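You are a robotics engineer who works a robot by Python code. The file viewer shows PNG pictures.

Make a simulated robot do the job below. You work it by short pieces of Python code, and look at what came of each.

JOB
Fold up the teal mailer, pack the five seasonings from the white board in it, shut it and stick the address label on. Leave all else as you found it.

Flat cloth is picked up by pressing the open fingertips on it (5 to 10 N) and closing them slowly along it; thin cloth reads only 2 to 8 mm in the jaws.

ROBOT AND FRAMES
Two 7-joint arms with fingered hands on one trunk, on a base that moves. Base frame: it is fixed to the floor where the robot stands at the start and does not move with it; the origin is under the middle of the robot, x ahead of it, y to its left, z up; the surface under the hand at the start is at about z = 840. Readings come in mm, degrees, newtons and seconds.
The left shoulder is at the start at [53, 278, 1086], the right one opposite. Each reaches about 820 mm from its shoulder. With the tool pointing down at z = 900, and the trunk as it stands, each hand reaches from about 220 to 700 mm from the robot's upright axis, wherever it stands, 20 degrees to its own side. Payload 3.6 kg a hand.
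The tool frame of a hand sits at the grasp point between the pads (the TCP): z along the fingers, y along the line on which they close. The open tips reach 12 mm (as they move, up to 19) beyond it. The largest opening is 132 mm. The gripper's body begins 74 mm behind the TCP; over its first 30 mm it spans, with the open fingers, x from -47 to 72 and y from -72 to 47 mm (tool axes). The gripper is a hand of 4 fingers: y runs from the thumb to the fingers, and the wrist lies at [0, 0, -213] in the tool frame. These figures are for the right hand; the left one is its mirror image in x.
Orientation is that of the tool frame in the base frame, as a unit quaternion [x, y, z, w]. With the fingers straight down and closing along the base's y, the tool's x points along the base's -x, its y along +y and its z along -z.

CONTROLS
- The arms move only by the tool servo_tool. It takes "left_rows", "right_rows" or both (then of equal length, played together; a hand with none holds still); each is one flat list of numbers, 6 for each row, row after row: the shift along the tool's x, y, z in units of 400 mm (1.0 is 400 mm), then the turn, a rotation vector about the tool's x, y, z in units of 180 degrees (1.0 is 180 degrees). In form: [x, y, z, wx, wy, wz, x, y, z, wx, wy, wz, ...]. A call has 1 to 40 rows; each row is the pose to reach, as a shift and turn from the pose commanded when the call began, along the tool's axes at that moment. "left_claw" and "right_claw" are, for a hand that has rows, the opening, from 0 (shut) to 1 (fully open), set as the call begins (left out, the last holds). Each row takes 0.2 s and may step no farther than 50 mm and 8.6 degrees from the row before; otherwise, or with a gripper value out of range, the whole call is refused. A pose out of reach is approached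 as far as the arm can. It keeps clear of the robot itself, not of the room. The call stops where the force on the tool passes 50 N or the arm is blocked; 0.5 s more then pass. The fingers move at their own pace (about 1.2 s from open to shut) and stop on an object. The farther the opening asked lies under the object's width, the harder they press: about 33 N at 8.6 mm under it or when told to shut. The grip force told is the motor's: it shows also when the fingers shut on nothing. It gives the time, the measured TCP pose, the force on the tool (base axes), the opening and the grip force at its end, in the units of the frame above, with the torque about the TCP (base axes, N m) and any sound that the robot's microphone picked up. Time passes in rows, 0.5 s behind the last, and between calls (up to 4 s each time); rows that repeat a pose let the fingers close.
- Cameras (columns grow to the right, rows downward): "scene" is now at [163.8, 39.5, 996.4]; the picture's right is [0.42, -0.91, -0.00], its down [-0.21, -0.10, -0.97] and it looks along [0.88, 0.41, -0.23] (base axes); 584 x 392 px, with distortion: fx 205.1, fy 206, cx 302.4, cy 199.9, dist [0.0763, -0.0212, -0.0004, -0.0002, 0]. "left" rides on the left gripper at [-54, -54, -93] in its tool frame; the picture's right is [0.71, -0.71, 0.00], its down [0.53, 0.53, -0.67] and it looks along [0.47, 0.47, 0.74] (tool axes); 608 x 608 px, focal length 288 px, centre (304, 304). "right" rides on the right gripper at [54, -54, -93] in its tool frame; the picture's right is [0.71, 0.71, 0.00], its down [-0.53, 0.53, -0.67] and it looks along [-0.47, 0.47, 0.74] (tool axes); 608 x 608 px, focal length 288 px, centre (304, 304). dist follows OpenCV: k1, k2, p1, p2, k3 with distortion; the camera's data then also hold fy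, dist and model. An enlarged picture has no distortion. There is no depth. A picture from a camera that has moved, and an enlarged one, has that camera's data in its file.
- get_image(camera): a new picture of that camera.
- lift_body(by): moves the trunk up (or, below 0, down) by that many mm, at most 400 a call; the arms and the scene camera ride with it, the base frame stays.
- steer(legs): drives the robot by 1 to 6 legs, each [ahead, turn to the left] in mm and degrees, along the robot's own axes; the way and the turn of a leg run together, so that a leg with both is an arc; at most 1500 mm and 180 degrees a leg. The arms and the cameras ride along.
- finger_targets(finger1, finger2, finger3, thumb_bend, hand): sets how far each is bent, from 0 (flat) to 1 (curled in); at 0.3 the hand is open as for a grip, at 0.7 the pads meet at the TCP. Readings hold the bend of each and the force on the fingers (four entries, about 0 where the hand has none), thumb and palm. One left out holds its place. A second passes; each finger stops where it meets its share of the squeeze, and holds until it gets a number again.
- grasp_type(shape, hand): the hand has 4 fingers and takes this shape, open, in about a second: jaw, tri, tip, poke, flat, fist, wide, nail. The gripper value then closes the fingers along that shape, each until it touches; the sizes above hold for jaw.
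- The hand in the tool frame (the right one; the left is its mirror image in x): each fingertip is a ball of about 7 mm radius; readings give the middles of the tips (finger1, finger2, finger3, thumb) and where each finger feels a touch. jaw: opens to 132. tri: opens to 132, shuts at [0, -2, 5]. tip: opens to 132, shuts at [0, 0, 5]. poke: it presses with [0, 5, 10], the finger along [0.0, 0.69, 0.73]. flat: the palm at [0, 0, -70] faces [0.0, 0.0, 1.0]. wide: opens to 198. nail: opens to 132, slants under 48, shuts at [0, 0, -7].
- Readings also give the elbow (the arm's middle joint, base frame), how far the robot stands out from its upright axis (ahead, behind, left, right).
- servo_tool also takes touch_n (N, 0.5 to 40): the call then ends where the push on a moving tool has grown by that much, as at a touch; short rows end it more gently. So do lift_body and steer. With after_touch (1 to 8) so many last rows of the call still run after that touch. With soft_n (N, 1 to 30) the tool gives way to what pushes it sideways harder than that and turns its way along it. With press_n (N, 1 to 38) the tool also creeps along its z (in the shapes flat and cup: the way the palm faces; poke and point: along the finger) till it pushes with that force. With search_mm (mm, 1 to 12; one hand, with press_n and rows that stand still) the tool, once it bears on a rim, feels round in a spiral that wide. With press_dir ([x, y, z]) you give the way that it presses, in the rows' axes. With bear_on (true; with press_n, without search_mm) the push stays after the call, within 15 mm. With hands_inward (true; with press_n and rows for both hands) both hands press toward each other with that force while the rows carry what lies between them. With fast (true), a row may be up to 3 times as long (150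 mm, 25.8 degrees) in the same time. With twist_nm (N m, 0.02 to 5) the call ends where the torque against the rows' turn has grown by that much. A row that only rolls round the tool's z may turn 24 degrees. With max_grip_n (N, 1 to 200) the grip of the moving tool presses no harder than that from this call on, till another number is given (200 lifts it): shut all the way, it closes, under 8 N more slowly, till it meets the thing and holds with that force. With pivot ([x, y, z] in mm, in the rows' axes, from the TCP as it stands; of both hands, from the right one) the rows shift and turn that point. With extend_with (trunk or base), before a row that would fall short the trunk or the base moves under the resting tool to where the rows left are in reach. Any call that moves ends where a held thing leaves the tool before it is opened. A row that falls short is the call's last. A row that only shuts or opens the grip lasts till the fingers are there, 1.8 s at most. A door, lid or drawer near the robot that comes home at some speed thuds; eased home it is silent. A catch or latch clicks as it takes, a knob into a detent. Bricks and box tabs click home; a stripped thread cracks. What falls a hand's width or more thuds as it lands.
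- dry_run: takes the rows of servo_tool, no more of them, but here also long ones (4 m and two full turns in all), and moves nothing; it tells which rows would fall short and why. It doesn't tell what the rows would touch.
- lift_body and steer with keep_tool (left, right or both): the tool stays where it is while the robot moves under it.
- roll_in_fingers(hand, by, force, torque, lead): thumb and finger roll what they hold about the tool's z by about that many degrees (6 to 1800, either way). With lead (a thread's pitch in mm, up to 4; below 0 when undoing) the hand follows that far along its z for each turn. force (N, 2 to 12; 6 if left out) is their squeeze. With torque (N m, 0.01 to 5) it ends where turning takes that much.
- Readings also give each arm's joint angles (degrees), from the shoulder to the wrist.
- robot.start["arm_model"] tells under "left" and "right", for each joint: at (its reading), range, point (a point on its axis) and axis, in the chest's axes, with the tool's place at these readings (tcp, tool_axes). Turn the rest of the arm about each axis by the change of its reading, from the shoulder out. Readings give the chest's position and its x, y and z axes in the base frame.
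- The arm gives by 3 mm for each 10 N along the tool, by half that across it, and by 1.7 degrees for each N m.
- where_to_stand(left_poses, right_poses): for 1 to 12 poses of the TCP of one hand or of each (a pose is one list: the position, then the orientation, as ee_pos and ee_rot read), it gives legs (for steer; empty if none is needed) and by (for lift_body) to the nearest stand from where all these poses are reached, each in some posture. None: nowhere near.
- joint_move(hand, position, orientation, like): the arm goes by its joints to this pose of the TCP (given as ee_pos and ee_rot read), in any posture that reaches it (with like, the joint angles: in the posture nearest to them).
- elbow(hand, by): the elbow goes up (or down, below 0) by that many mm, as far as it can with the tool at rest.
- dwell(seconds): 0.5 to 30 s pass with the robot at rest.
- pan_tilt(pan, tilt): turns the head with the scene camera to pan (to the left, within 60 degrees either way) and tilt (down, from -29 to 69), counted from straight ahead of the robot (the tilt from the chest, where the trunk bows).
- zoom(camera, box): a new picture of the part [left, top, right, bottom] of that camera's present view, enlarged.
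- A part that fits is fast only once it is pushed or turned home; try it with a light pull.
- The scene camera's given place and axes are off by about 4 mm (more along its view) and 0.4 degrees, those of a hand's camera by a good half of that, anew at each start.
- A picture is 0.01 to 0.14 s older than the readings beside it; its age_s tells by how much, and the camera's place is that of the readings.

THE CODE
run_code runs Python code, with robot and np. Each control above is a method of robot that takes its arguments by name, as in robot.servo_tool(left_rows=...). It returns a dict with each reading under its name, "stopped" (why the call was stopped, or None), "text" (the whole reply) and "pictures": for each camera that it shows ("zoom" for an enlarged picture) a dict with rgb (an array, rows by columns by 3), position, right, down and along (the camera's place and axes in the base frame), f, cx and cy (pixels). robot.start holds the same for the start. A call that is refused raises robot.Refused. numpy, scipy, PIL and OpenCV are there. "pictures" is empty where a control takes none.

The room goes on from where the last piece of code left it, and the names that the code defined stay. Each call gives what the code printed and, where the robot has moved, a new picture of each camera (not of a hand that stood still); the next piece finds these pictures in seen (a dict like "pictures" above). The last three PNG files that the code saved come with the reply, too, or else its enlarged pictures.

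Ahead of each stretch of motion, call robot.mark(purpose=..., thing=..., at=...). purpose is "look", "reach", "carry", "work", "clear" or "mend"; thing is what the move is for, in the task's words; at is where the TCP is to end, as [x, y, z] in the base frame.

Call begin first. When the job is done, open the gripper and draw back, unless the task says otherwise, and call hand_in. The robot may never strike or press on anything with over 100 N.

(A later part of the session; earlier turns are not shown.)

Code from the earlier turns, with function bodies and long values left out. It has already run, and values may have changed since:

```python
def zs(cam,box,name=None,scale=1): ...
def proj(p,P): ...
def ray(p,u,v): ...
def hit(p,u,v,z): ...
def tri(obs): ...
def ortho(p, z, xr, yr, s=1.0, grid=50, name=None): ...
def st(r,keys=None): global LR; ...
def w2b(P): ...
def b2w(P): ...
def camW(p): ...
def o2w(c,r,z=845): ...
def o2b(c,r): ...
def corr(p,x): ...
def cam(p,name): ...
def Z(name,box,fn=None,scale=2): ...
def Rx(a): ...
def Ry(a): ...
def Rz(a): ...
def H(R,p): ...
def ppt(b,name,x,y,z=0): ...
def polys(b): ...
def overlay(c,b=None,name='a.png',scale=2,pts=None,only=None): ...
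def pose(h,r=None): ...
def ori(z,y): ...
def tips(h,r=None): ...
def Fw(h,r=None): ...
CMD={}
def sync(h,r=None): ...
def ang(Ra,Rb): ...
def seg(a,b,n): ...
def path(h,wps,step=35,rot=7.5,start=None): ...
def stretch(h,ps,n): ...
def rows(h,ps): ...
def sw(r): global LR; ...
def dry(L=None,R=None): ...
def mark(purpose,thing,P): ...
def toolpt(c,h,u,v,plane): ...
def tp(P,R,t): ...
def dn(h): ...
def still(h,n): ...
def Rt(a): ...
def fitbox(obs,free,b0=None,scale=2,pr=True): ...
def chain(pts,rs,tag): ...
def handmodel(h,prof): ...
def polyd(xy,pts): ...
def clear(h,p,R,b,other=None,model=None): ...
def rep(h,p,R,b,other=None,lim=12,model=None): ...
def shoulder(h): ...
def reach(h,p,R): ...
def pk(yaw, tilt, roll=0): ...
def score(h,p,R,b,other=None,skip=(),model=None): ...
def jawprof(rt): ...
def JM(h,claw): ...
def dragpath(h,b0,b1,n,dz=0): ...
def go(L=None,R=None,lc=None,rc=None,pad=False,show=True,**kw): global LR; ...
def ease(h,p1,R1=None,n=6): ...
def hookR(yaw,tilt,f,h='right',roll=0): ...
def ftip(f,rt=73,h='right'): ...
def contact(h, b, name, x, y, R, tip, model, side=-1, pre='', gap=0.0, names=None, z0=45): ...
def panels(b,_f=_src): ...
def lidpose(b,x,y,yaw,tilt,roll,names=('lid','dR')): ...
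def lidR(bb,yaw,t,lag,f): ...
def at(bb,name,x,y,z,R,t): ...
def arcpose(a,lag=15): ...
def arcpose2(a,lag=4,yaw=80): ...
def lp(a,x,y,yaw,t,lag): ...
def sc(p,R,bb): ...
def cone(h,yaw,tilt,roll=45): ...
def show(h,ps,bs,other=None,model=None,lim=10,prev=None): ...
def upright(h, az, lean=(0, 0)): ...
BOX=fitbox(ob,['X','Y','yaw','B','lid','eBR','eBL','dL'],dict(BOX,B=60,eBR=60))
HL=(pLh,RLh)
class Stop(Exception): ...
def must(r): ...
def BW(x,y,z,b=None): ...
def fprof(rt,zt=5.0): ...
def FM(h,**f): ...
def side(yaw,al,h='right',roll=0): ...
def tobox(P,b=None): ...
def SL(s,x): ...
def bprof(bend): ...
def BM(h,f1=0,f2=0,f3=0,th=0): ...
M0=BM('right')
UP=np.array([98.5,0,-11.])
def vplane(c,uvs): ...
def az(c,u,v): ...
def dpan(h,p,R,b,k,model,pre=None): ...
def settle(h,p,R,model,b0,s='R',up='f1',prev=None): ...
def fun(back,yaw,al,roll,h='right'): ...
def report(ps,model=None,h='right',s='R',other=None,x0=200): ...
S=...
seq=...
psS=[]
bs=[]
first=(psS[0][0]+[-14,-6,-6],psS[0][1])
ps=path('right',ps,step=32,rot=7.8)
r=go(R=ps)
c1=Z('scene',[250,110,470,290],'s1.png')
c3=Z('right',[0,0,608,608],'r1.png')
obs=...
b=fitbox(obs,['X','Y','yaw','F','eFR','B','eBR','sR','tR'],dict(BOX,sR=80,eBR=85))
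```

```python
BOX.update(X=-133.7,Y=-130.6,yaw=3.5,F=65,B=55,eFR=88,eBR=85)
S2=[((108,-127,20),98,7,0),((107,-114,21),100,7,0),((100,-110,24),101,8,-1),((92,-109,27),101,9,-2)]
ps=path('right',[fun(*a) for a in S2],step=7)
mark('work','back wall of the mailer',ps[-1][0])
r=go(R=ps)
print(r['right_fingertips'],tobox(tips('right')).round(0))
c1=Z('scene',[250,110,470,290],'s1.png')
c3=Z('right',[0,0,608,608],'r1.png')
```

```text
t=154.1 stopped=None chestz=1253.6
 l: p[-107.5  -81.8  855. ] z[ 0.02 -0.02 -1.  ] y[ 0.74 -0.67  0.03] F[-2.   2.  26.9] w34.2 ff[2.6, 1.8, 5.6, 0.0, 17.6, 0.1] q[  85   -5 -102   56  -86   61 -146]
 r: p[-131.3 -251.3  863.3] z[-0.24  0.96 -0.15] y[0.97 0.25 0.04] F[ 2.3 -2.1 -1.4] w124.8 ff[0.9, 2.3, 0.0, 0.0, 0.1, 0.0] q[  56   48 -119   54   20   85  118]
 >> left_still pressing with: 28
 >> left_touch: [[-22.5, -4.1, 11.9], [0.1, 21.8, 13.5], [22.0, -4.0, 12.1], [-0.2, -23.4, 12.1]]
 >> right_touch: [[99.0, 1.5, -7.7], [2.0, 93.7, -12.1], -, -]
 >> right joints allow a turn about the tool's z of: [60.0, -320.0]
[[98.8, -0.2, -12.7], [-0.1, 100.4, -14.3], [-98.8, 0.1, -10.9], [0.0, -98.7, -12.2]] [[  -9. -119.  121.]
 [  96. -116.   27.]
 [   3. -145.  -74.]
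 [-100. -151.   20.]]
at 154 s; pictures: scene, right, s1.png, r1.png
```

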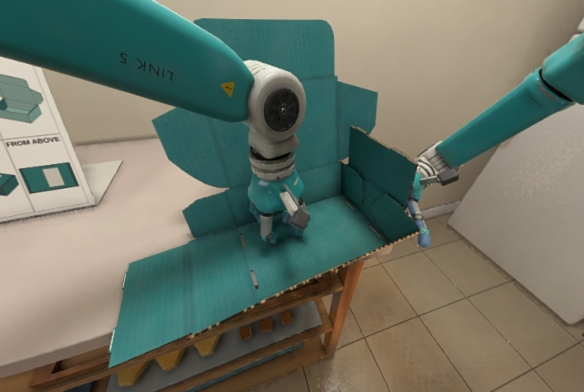

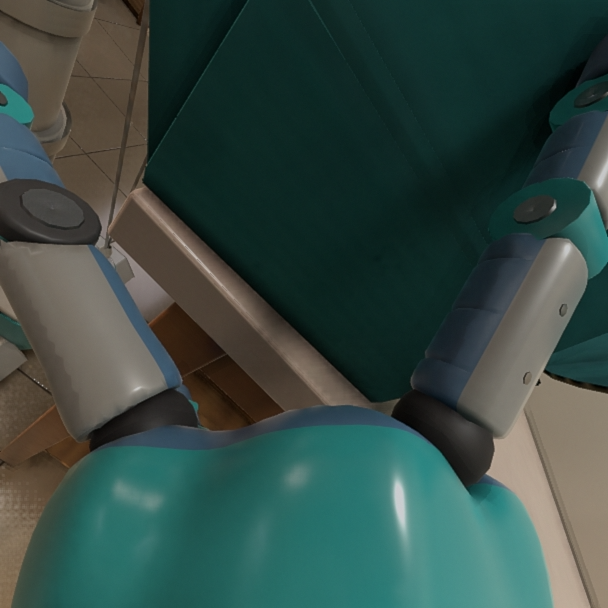

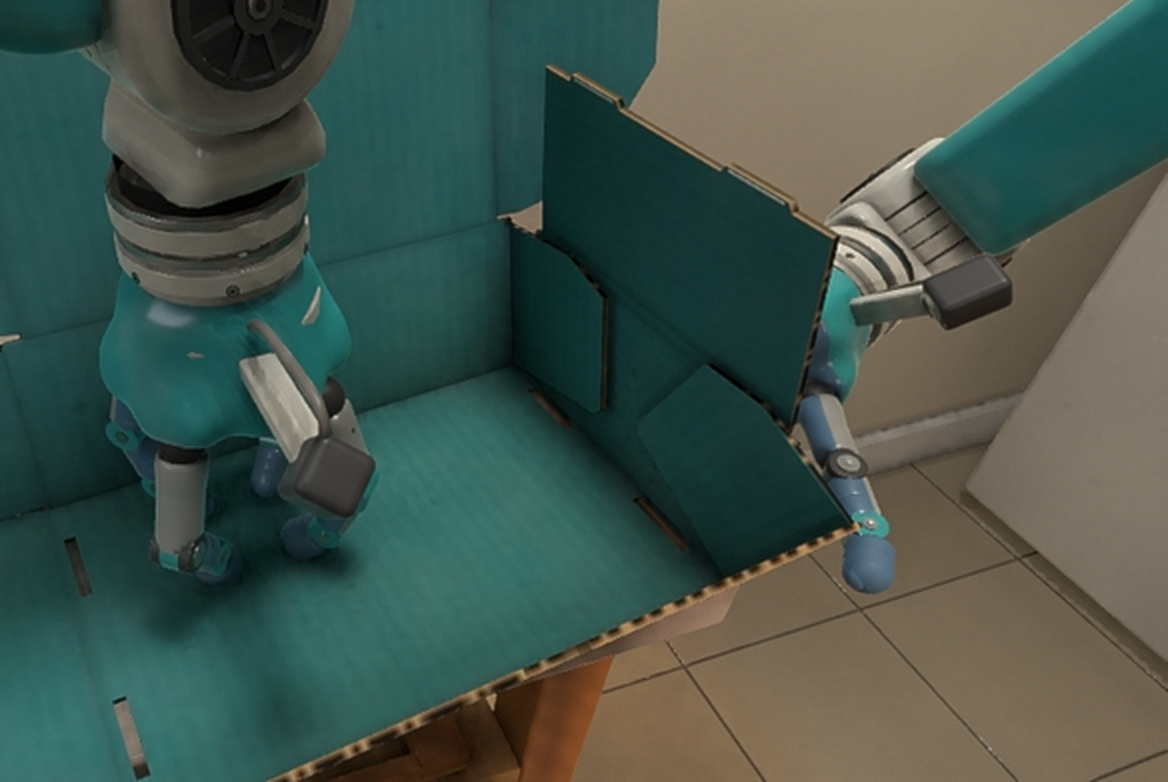

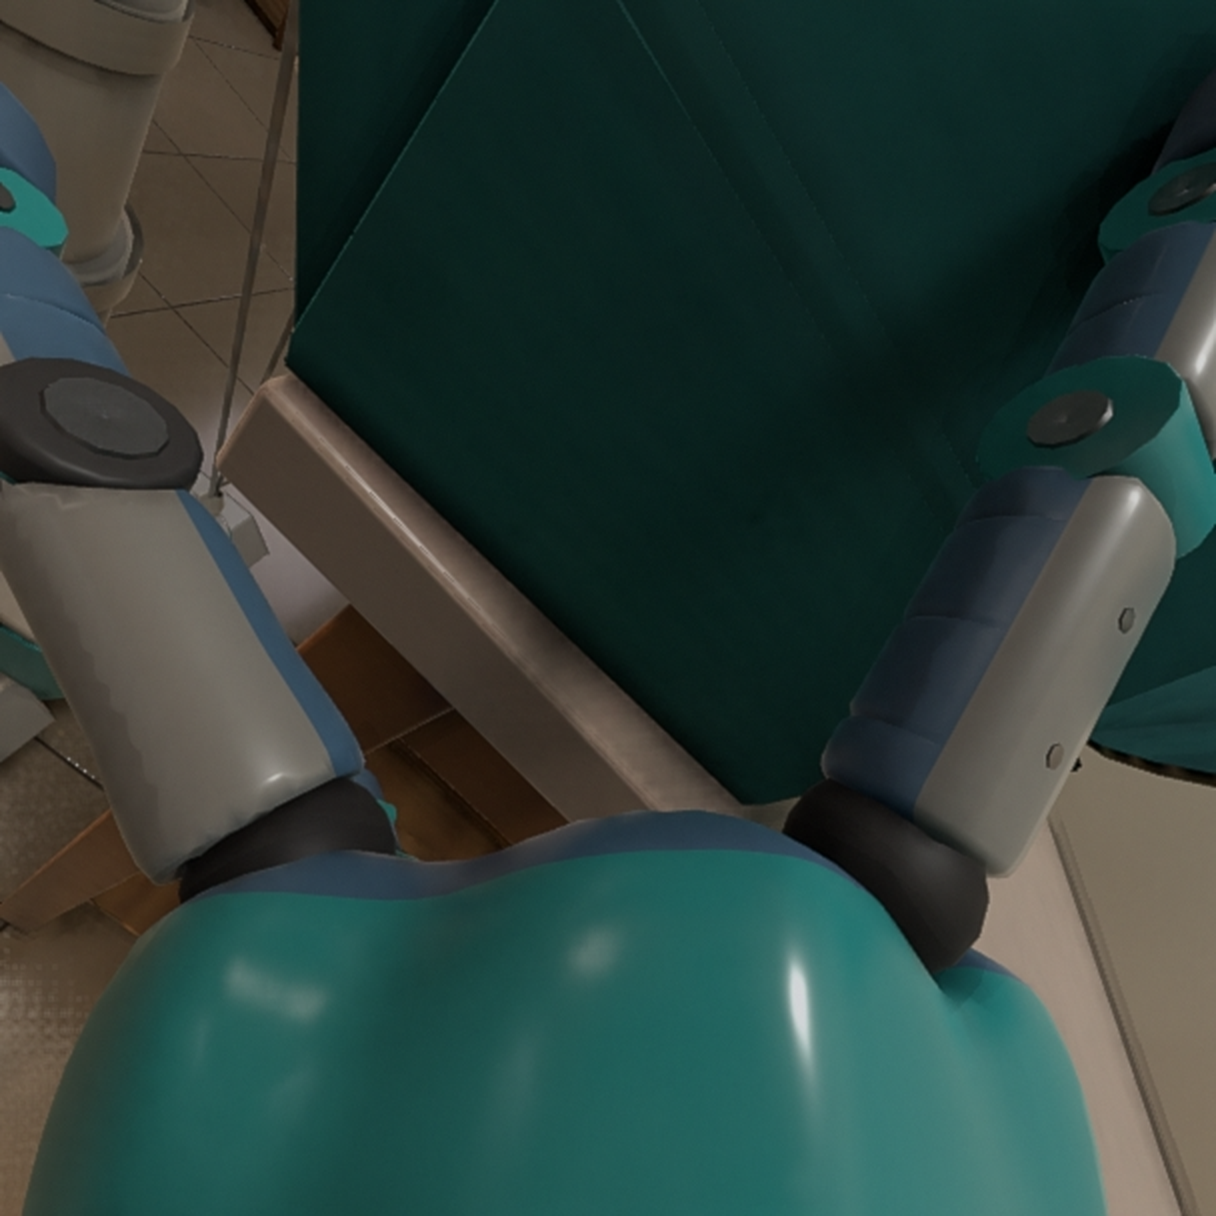

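```python
obs=[(c1,(549,66),('iR',70,-278.3,0)),(c1,(838,238),('iR',-70,-278.3,0)),(c1,(792,425),('iR',-72.5,-203.4,0)),(c1,(857,526),('F',-153,-116.5,0)),(c1,(710,366),('eFR',-134,-188,0)),(c1,(606,298),('eBR',134,-188,0)),(c1,(602,410),('eBR',80,-187,0)),(c1,(509,217),('B',153.5,-116.5,1.5)),
(c1,(533,390),SL(-1,55.5)),(c1,(570,428),SL(-1,24.5)),(c1,(638,498),SL(-1,-24.5)),(c1,(70,538),SL(1,55.5)),(c1,(86,595),SL(1,24.5)),(c1,(121,698),SL(1,-24.5)),(c1,(143,775),SL(1,-55.5)),(c3,(287,362),('sR',-76.5,-119.3,-1.5)),(c3,(745,803),('sR',76.5,-119.3,-1.5))]
b=fitbox(obs,['X','Y','yaw','F','eFR','B','eBR','sR','tR'],dict(BOX,sR=90,B=78,eBR=90))
overlay(c1,b,'a.png')
print(CMD['right'][0],pose('right')[0],ang(CMD['right'][1],pose('right')[1]),rep('right',*pose('right'),b,model=M0,lim=15))
```

```text
{'X': -134.3, 'Y': -130.6, 'yaw': 3.4, 'F': 66.1, 'eFR': 88.9, 'B': 73.0, 'eBR': 90.2, 'sR': 90.1, 'tR': 9.0} res [ 3.  2. -0.  3. -1.  2. -1.  0.  0.  0. -1. -1.  1.  2.  1.  3. -1.  1. -1.  3. -1.  4. -1.  2. -0.  1. -4.  2. -3.  3. -1.  3.  2. 11.]
[-133.1073854  -248.42975489  863.38394302] [-131.30826557 -251.30934999  863.3       ] 0.48292496026920617 iR/f1d:-3.9 B/f2d:-1.9 eBR/f2d:-1.3 eBR/f2m:1.3 B/f2m:2.8 sR/f2m:3.0 sR/f2d:4.0
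at 154 s; pictures: a.png
```

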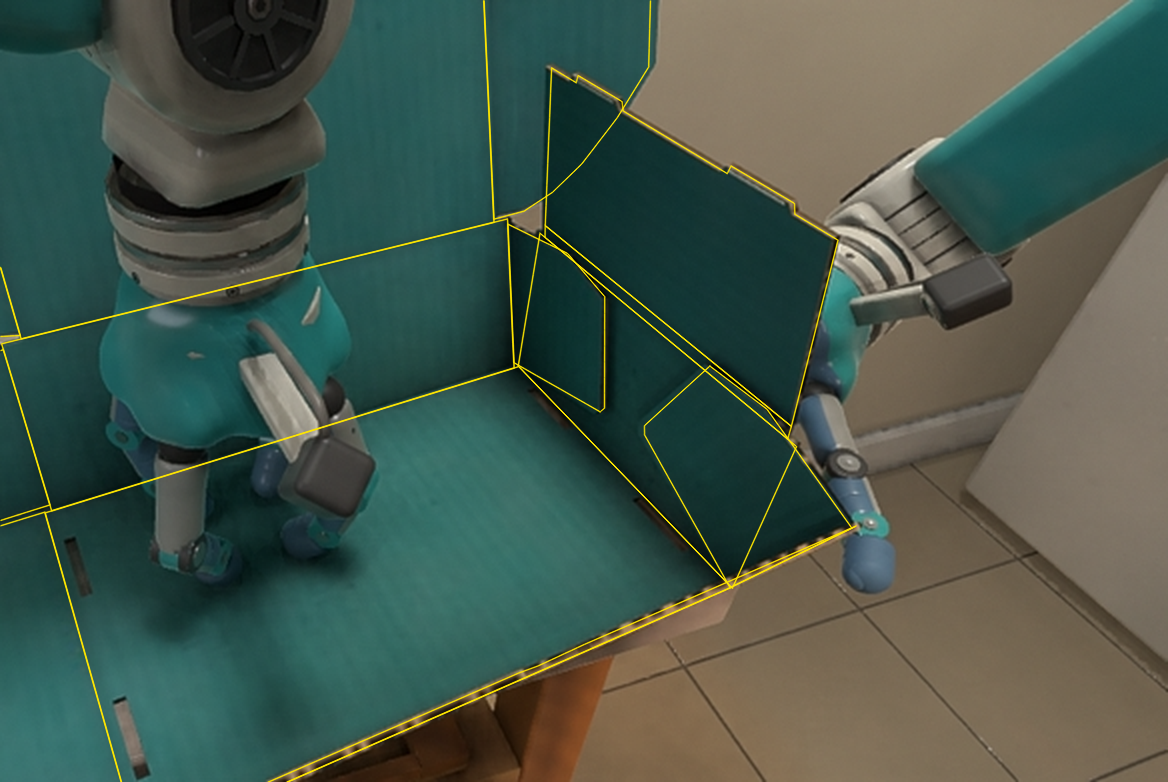

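```python
BOX.update(X=-134.0,Y=-130.6,yaw=3.45,F=66,B=55,eFR=89,eBR=90)
S3=[((90,-106,30),101,9,-2),((89,-104,32),101,10,-2),((91,-104,32),97,13.5,-3),((93,-104,32),93,17,-3),((96,-104,32),90,21,-3),((98,-103,39),90,24,-1),((98.5,-103,45),90,26,0)]
report([fun(*a) for a in S3],x0=220)
```

```text
[  90. -106.   30.] [-103. -145.   23.] [ -13. -111.  124.] rch 562 d 0 0 F 66.0 B 93 x 113 | sR/f2m:-3.7 sR/f2d:-2.7 B/f2m:-1.4 eBR/f2m:-0.9 B/f2d:-0.4 eBR/f2d:0.1 iR/f1d:0.2
[  89. -104.   32.] [-104. -143.   25.] [ -14. -107.  126.] rch 557 d 3 1 F 66.0 B 93 x 117 | sR/f2m:-5.3 sR/f2d:-3.7 B/f2m:-3.2 eBR/f2m:-2.3 B/f2d:-2.2 eBR/f2d:-1.3 iR/f1d:0.7
[  91. -104.   32.] [-104. -130.   22.] [-14. -95. 123.] rch 539 d 7 5 F 66.0 B 93 x 131 | sR/f2m:-5.9 sR/f2d:-2.7 B/f2m:-2.6 eBR/f2m:-2.2 B/f2d:-1.6 eBR/f2d:-0.4 iR/f1d:0.1
[  93. -104.   32.] [-103. -117.   22.] [-12. -82. 121.] rch 520 d 7 5 F 66.0 B 93 x 143 | sR/f2m:-6.0 eBR/f2m:-2.5 B/f2m:-2.4 sR/f2d:-1.6 B/f2d:-0.8 eBR/f2d:0.7 iR/f1d:0.7
[  96. -104.   32.] [-101. -108.   22.] [ -8. -71. 119.] rch 503 d 6 5 F 83.5 B 93 x 151 | sR/f2m:-4.7 B/f2m:-1.7 eBR/f2m:-1.2 eFR/thm:-0.0 F/thm:0.1 sR/thm:0.2 iR/f1d:0.5
[  98. -103.   39.] [ -99. -104.   36.] [ -2. -64. 127.] rch 489 d 10 4 F 92.0 B 93 x 148 | sR/f2m:-5.0 sR/thm:-3.6 eBR/f2m:-1.0 B/f2m:-0.9 eFR/thm:-0.2 F/thm:0.1 iR/f1d:0.8
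[  98. -103.   45.] [ -98. -103.   45.] [ -0. -60. 134.] rch 480 d 7 2 F 93 B 93 x 146 | sR/f2m:-4.8 sR/thm:-4.8 B/f2m:-0.7 F/thm:-0.7 eBR/f2m:-0.5 eFR/thm:-0.5 iR/f1d:1.2
at 154 s; pictures: none, as the robot has not moved
```

```python
ps=path('right',[fun(*a) for a in S3],step=6,rot=4)
mark('work','front and back walls of the mailer',ps[-1][0])
r=go(R=ps)
print(r['right_fingertips'],tobox(tips('right')).round(0))
c1=Z('scene',[270,120,450,280],'s1.png')
c3=Z('right',[0,0,608,608],'r1.png')
```

```text
t=157.2 stopped=None chestz=1255.3
 l: p[-105.7  -81.5  854.9] z[ 0.02 -0.02 -1.  ] y[ 0.74 -0.67  0.02] F[-1.9  4.6 28.3] w31.5 ff[8.2, 0.0, 4.3, 0.0, 16.2, 0.1] q[  85   -5 -102   56  -86   61 -147]
 r: p[-127.8 -229.4  879.8] z[-0.04  0.9  -0.43] y[ 1.    0.05 -0.  ] F[ 1.8 -6.7 -2.4] w122.5 ff[1.8, 4.3, 0.1, 0.0, 0.7, 0.1] q[  68   62 -124   86   23   49  119]
 >> left_still pressing with: 28
 >> left_touch: [[-22.2, -4.3, 12.4], -, [22.1, -4.2, 13.2], [1.4, -23.5, 12.2]]
 >> right_touch: [[92.0, 0.3, -5.1], [1.9, 87.1, -18.7], -, [3.2, -88.5, -21.2]]
 >> right joints allow a turn about the tool's z of: [60.0, -350.0]
[[95.9, -0.3, -9.7], [-0.1, 100.7, -13.7], [-98.8, 0.1, -10.9], [0.0, -98.7, -12.2]] [[   1.  -66.  129.]
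 [ 101. -113.   44.]
 [  -1. -152.  -46.]
 [ -99. -109.   44.]]
at 157 s; pictures: scene, right, s1.png, r1.png
```

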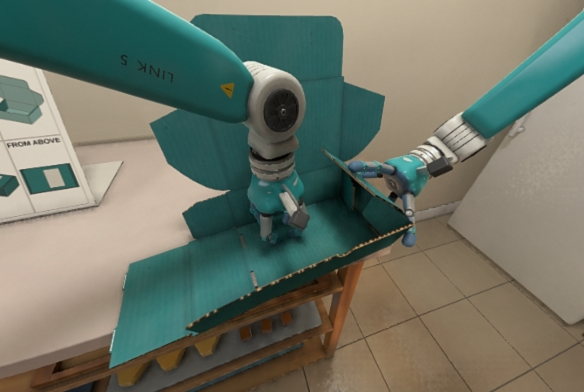

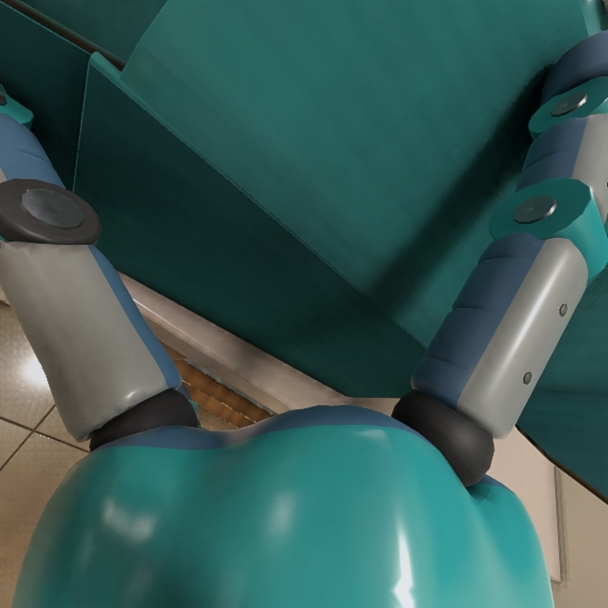

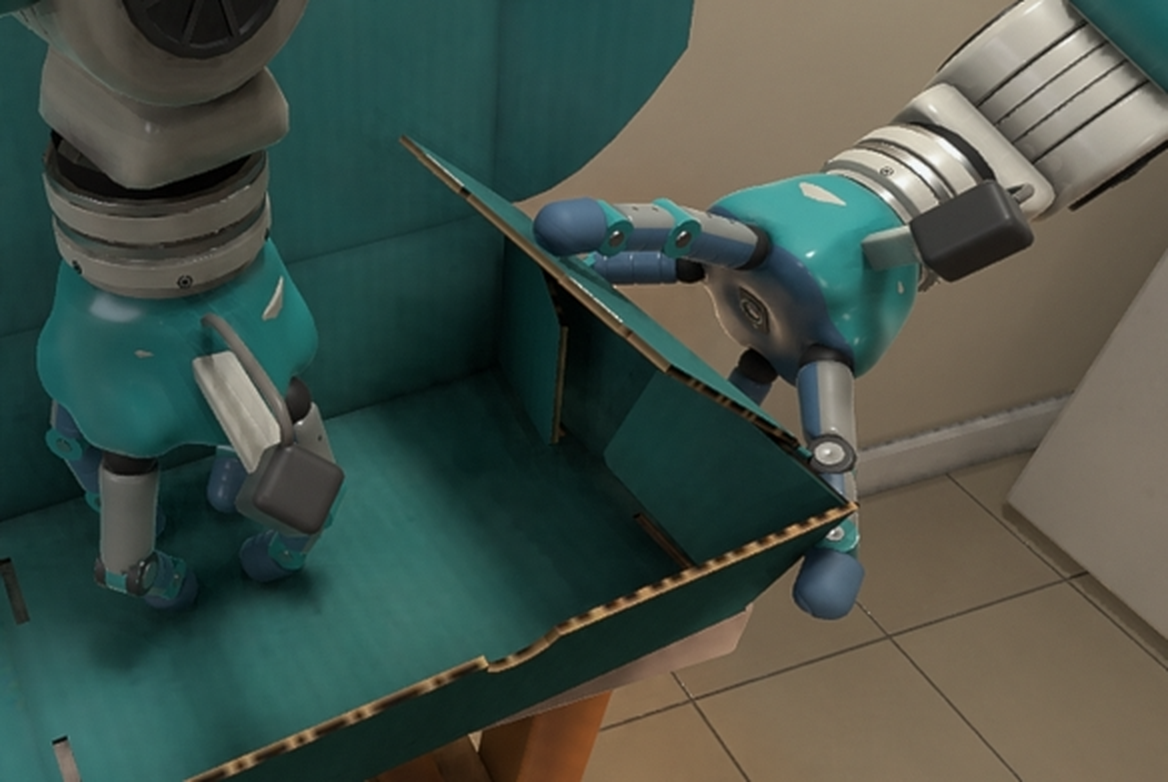

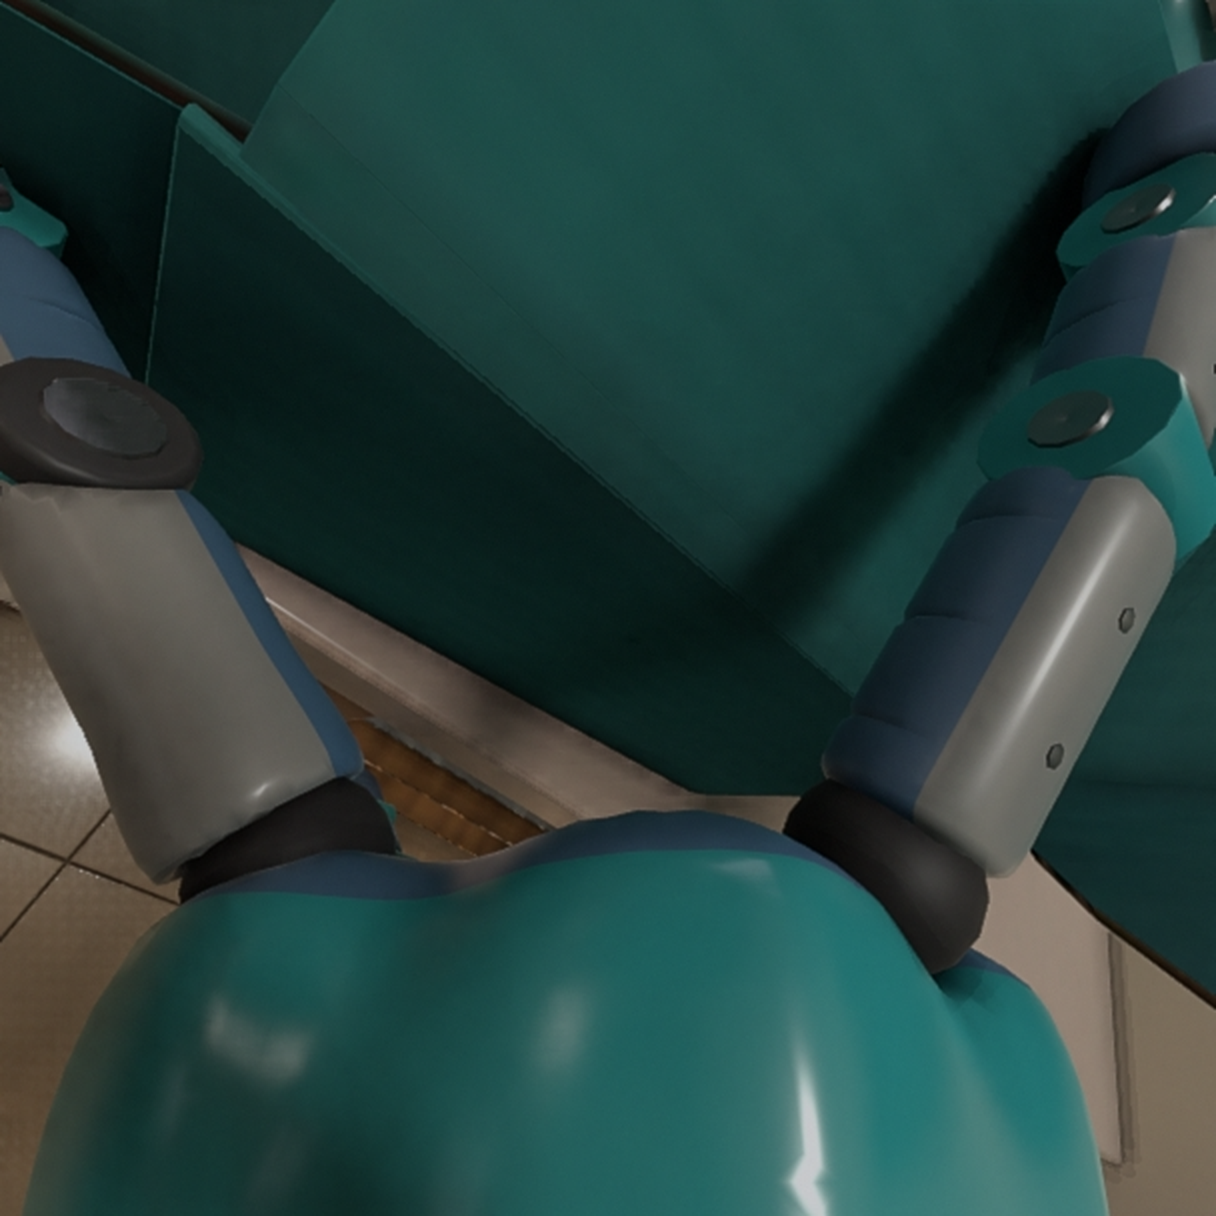

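```python
c2=Z('scene',[325,140,425,260],'s2.png')
obs=[(c1,(403,137),('iR',70,-278.3,0)),(c1,(857,507),('F',-153,-116.5,0)),(c1,(485,659),('F',-153,11,0)),(c1,(560,629),('F',-153,-11,0)),(c1,(556,443),('eBR',80,-187,0)),(c1,(564,328),('eBR',134,-188,0)),(c1,(604,452),('eFR',-80,-187,1.5)),(c1,(499,205),('lid',153.5,-109,1.5)),
(c1,(638,515),SL(-1,-24.5)),(c1,(5,560),SL(1,55.5)),(c1,(22,622),SL(1,24.5)),(c1,(62,740),SL(1,-24.5)),(c3,(703,794),('sR',76.5,-119.3,-1.5)),(c3,(183,108),('sR',-76.5,-197,-1.5)),(c1,(668,370),('iR',-53,-281.5,0))]
b=fitbox(obs,['X','Y','yaw','F','eFR','B','eBR','sR','tR'],dict(BOX,sR=90,B=80,F=80,eBR=100,tR=40,iR=10))
overlay(c1,b,'a.png');overlay(c3,b,'b.png')
```

```text
{'X': -135.6, 'Y': -131.4, 'yaw': 3.8, 'F': 76.4, 'eFR': 97.0, 'B': 79.6, 'eBR': 106.8, 'sR': 94.0, 'tR': 36.2} res [ -1.   1.  -1.  -3.   2.   2.  -1.   2.  -0.   4.   0.  -2.   6.  11.  -6.   8.   2.   3.   1.   5.   3.   6.  -0.   5. -15.   4.  -9.   4. -45. -41.]
at 157 s; pictures: s2.png, a.png, b.png
```

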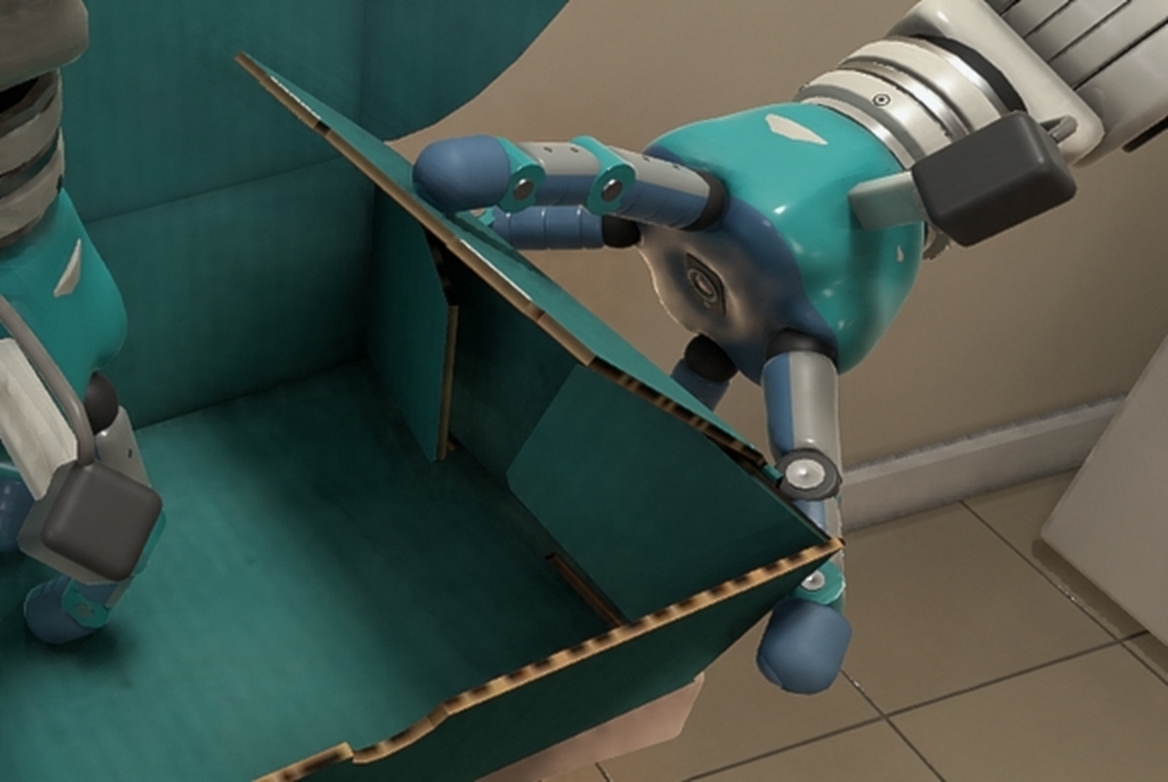

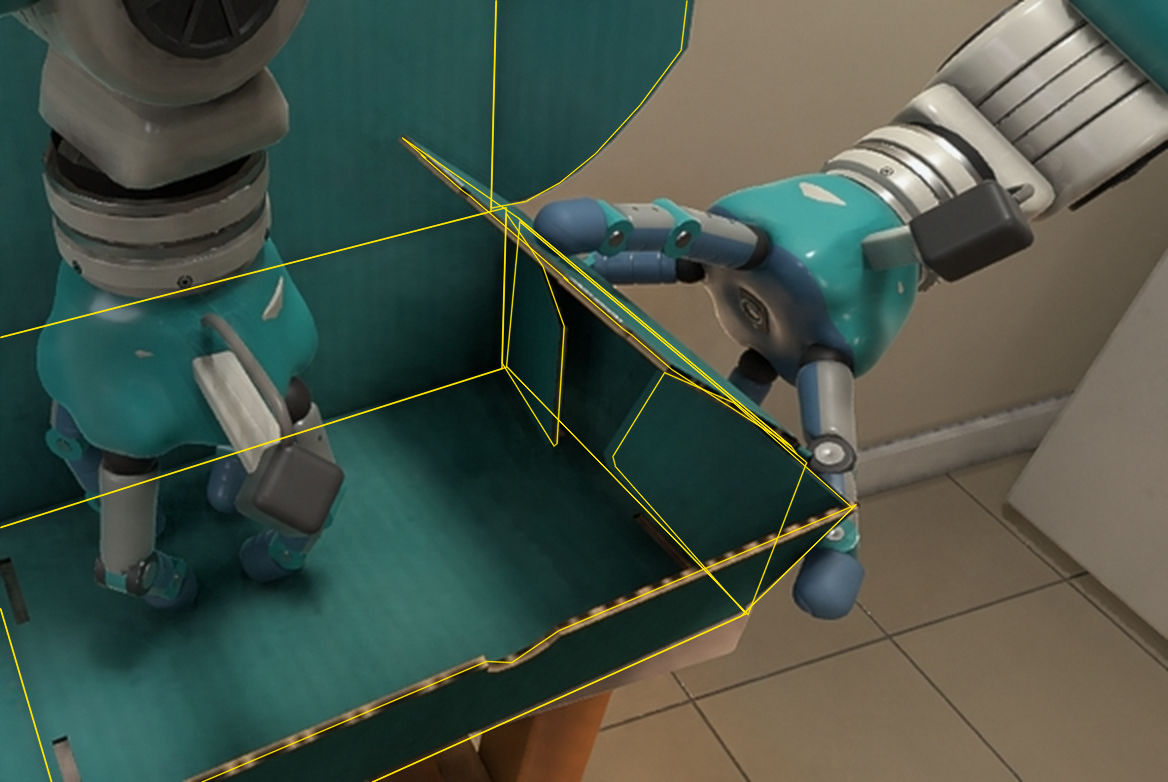

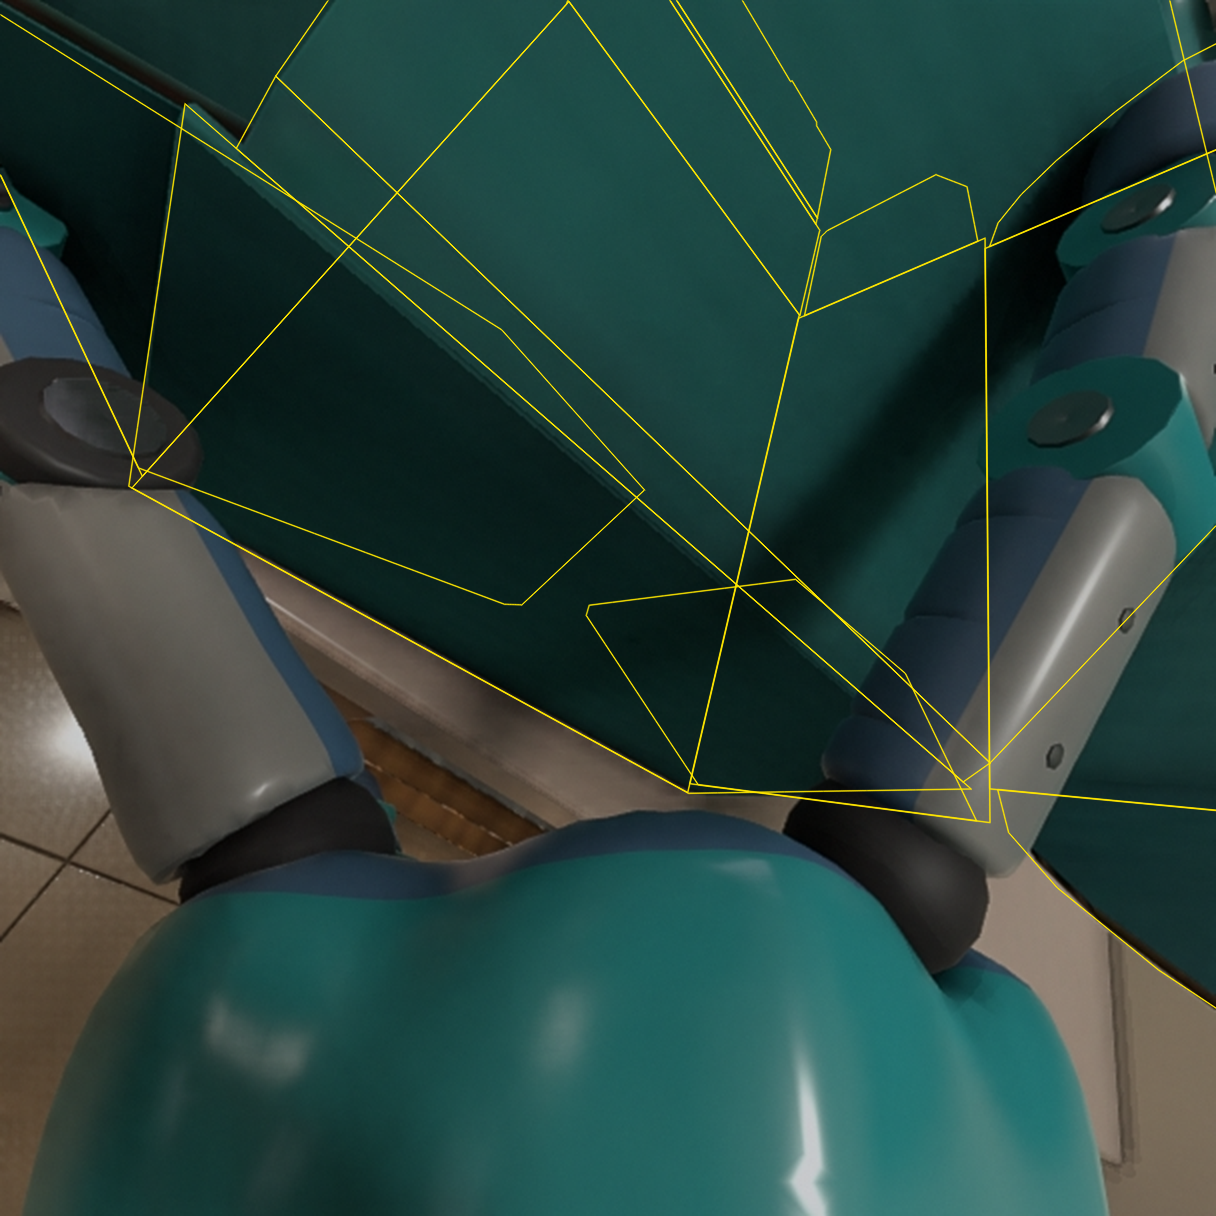

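```python
mark('work','front and back walls of the mailer',pose('right')[0])
r=robot.finger_targets(finger2=0.15,thumb_bend=0.15,hand='right');sw(r)
print(r['right_fingertips'],r['right_bend'],tobox(tips('right')).round(0))
c1=Z('scene',[270,120,450,280],'s1.png')
c3=Z('right',[0,0,608,608],'r1.png')
```

```text
t=158.2 stopped=None chestz=1255.3
 l: p[-105.7  -81.5  854.9] z[ 0.02 -0.02 -1.  ] y[ 0.74 -0.67  0.02] F[-1.9  2.8 28.9] w31.4 ff[4.8, 0.1, 4.5, 0.0, 19.7, 0.1] q[  85   -5 -102   56  -86   61 -146]
 r: p[-127.3 -231.   879.2] z[-0.05  0.9  -0.43] y[ 1.    0.05 -0.  ] F[ 1.3 -6.6 -0.2] w120.7 ff[1.7, 4.0, 0.1, 0.0, 3.4, 0.0] q[  68   61 -124   86   23   50  119]
 >> left_mean force: [-3.06, 2.52, 29.13]
 >> left_still pressing with: 28
 >> left_touch: [[-21.9, -3.4, 13.8], -, [22.1, -4.8, 13.2], [0.9, -22.9, 12.3]]
 >> right_mean force: [4.02, -6.55, -0.47]
 >> right_touch: [[97.4, -0.4, -8.2], [2.2, 87.7, -18.4], -, [1.3, -80.0, -19.9]]
[[99.5, 0.3, -13.1], [0.5, 98.0, -11.2], [-98.8, 0.1, -10.9], [0.2, -91.2, -5.9]] [0.0, 0.03, 0.0, 0.13] [[   1.  -69.  133.]
 [  99. -111.   43.]
 [   0. -153.  -47.]
 [ -91. -105.   41.]]
at 158 s; pictures: scene, s1.png, r1.png
```

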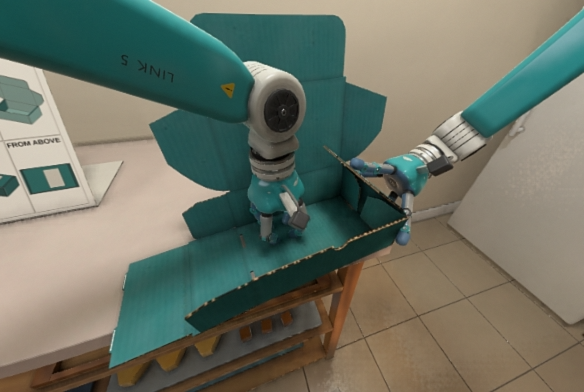

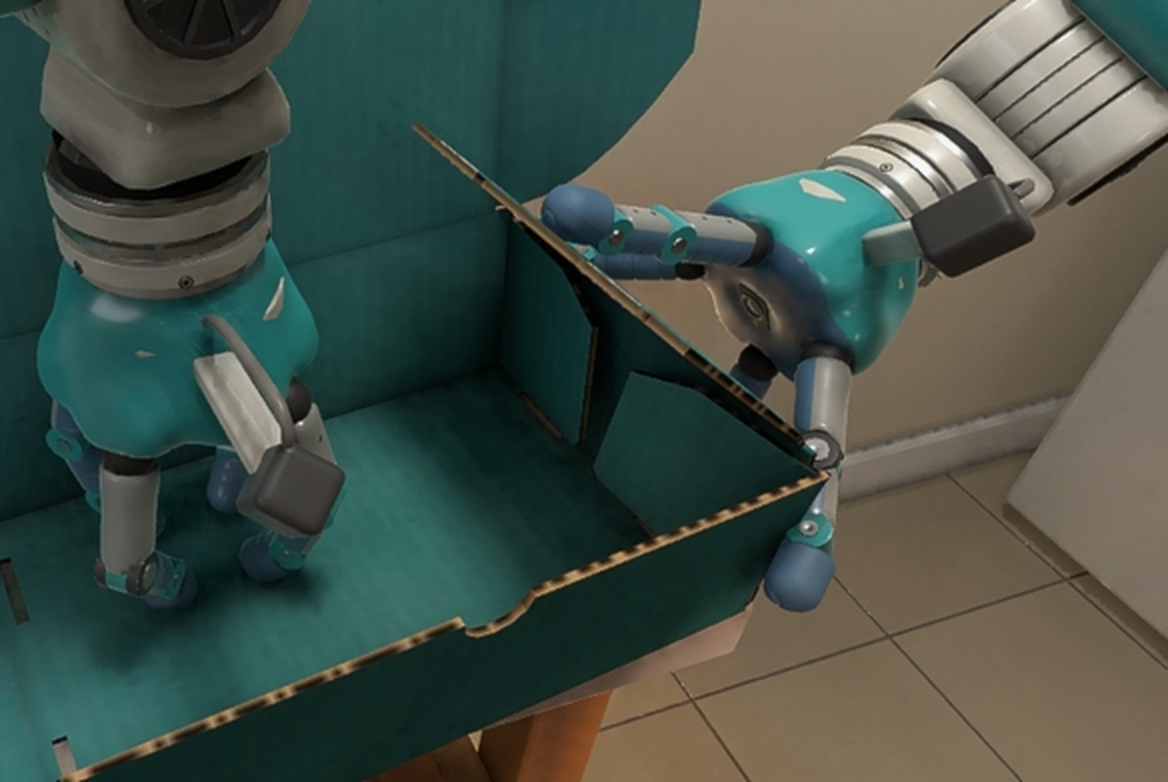

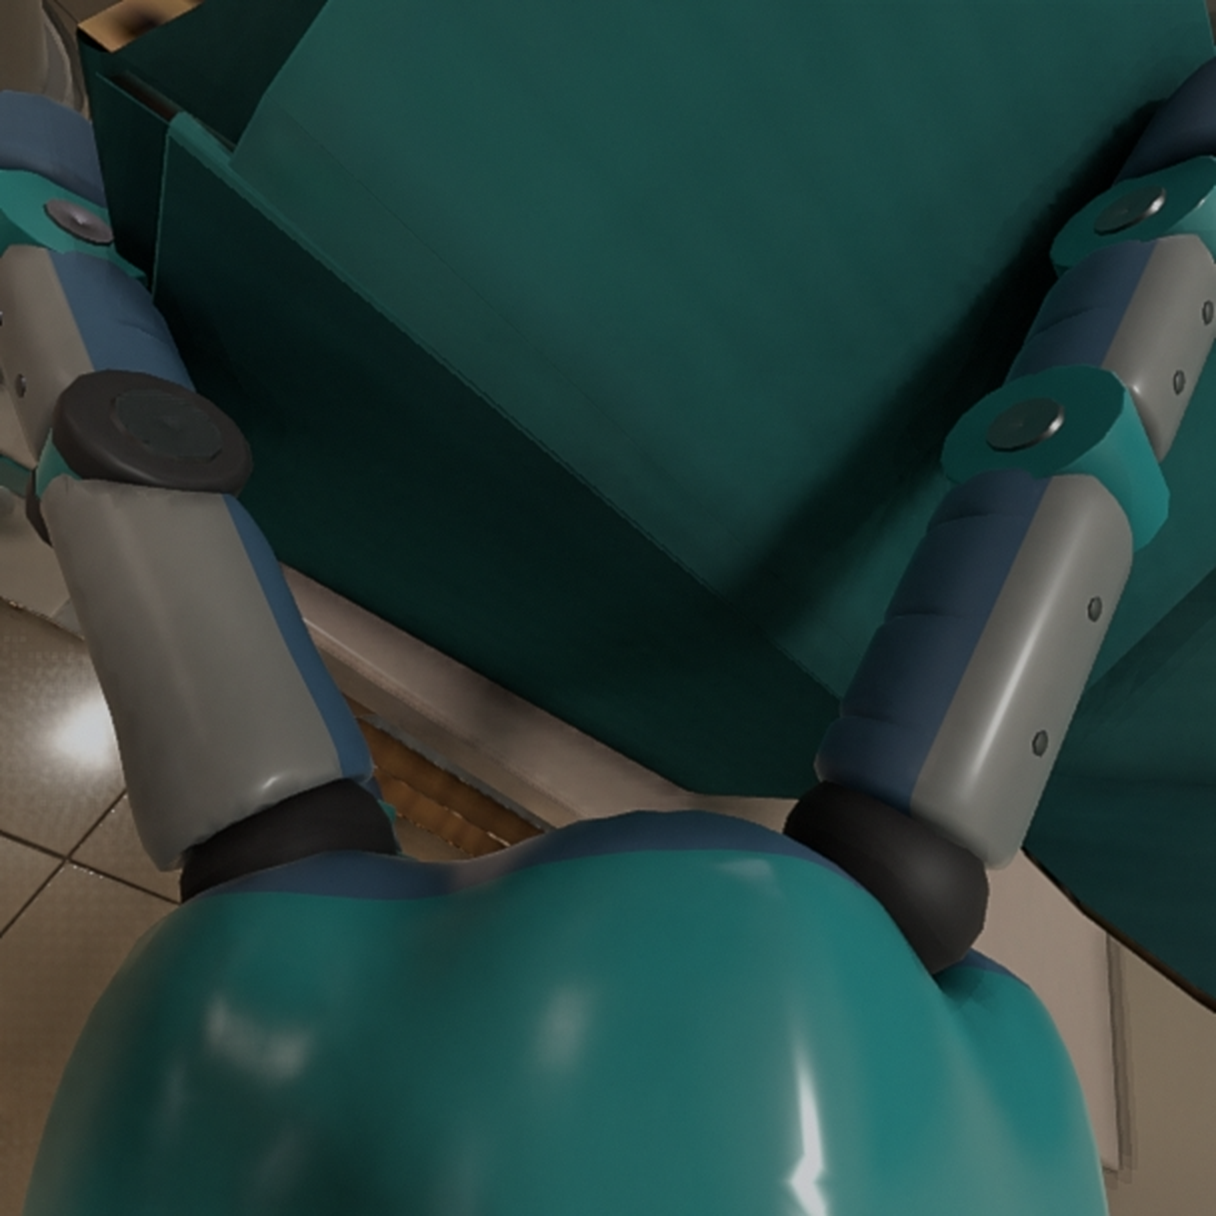

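```python
obs=[(c1,(414,125),('iR',70,-278.3,0)),(c1,(686,352),('iR',-70,-278.3,0)),(c1,(828,475),('F',-153,-116.5,0)),(c1,(462,621),('F',-153,11,0)),(c1,(533,593),('F',-153,-11,0)),(c1,(582,442),('eBR',80,-187,0)),(c1,(596,326),('eBR',134,-188,0)),(c1,(594,466),('eFR',-80,-187,1.5)),(c1,(631,371),('eFR',-134,-188,1.5)),(c1,(502,206),('lid',153.5,-109,1.5)),
(c1,(525,393),SL(-1,55.5)),(c1,(562,436),SL(-1,24.5)),(c1,(5,560),SL(1,55.5)),(c1,(22,622),SL(1,24.5)),(c1,(62,740),SL(1,-24.5)),(c3,(703,794),('sR',76.5,-119.3,-1.5)),(c3,(170,122),('sR',-76.5,-197,-1.5)),(c3,(78,30),('F',-153,-116.5,-1.5)),(c3,(262,100),('tR',-72.5,-203.4,-1.5))]
b=fitbox(obs,['X','Y','yaw','F','eFR','B','eBR','sR','tR','iR'],dict(b,F=85))
overlay(c1,b,'a.png');overlay(c3,b,'b.png')
```

```text
{'X': -134.2, 'Y': -130.4, 'yaw': 3.4, 'F': 84.7, 'eFR': 96.8, 'B': 81.1, 'eBR': 96.5, 'sR': 92.0, 'tR': 21.5, 'iR': 24.7} res [  2.   0.   0.   1.  -4.   1.  -6.   1.  -6.   1.   1.   2.  -0.   0.   5.  10.   3.   5.  -8.   8.  -5.   1.  -0.   2.  -2.   1.  -0.   2.  -6.   0. -16.
   6.   5.   8.  -5.   4.  -2.  -5.]
at 158 s; pictures: a.png, b.png
```

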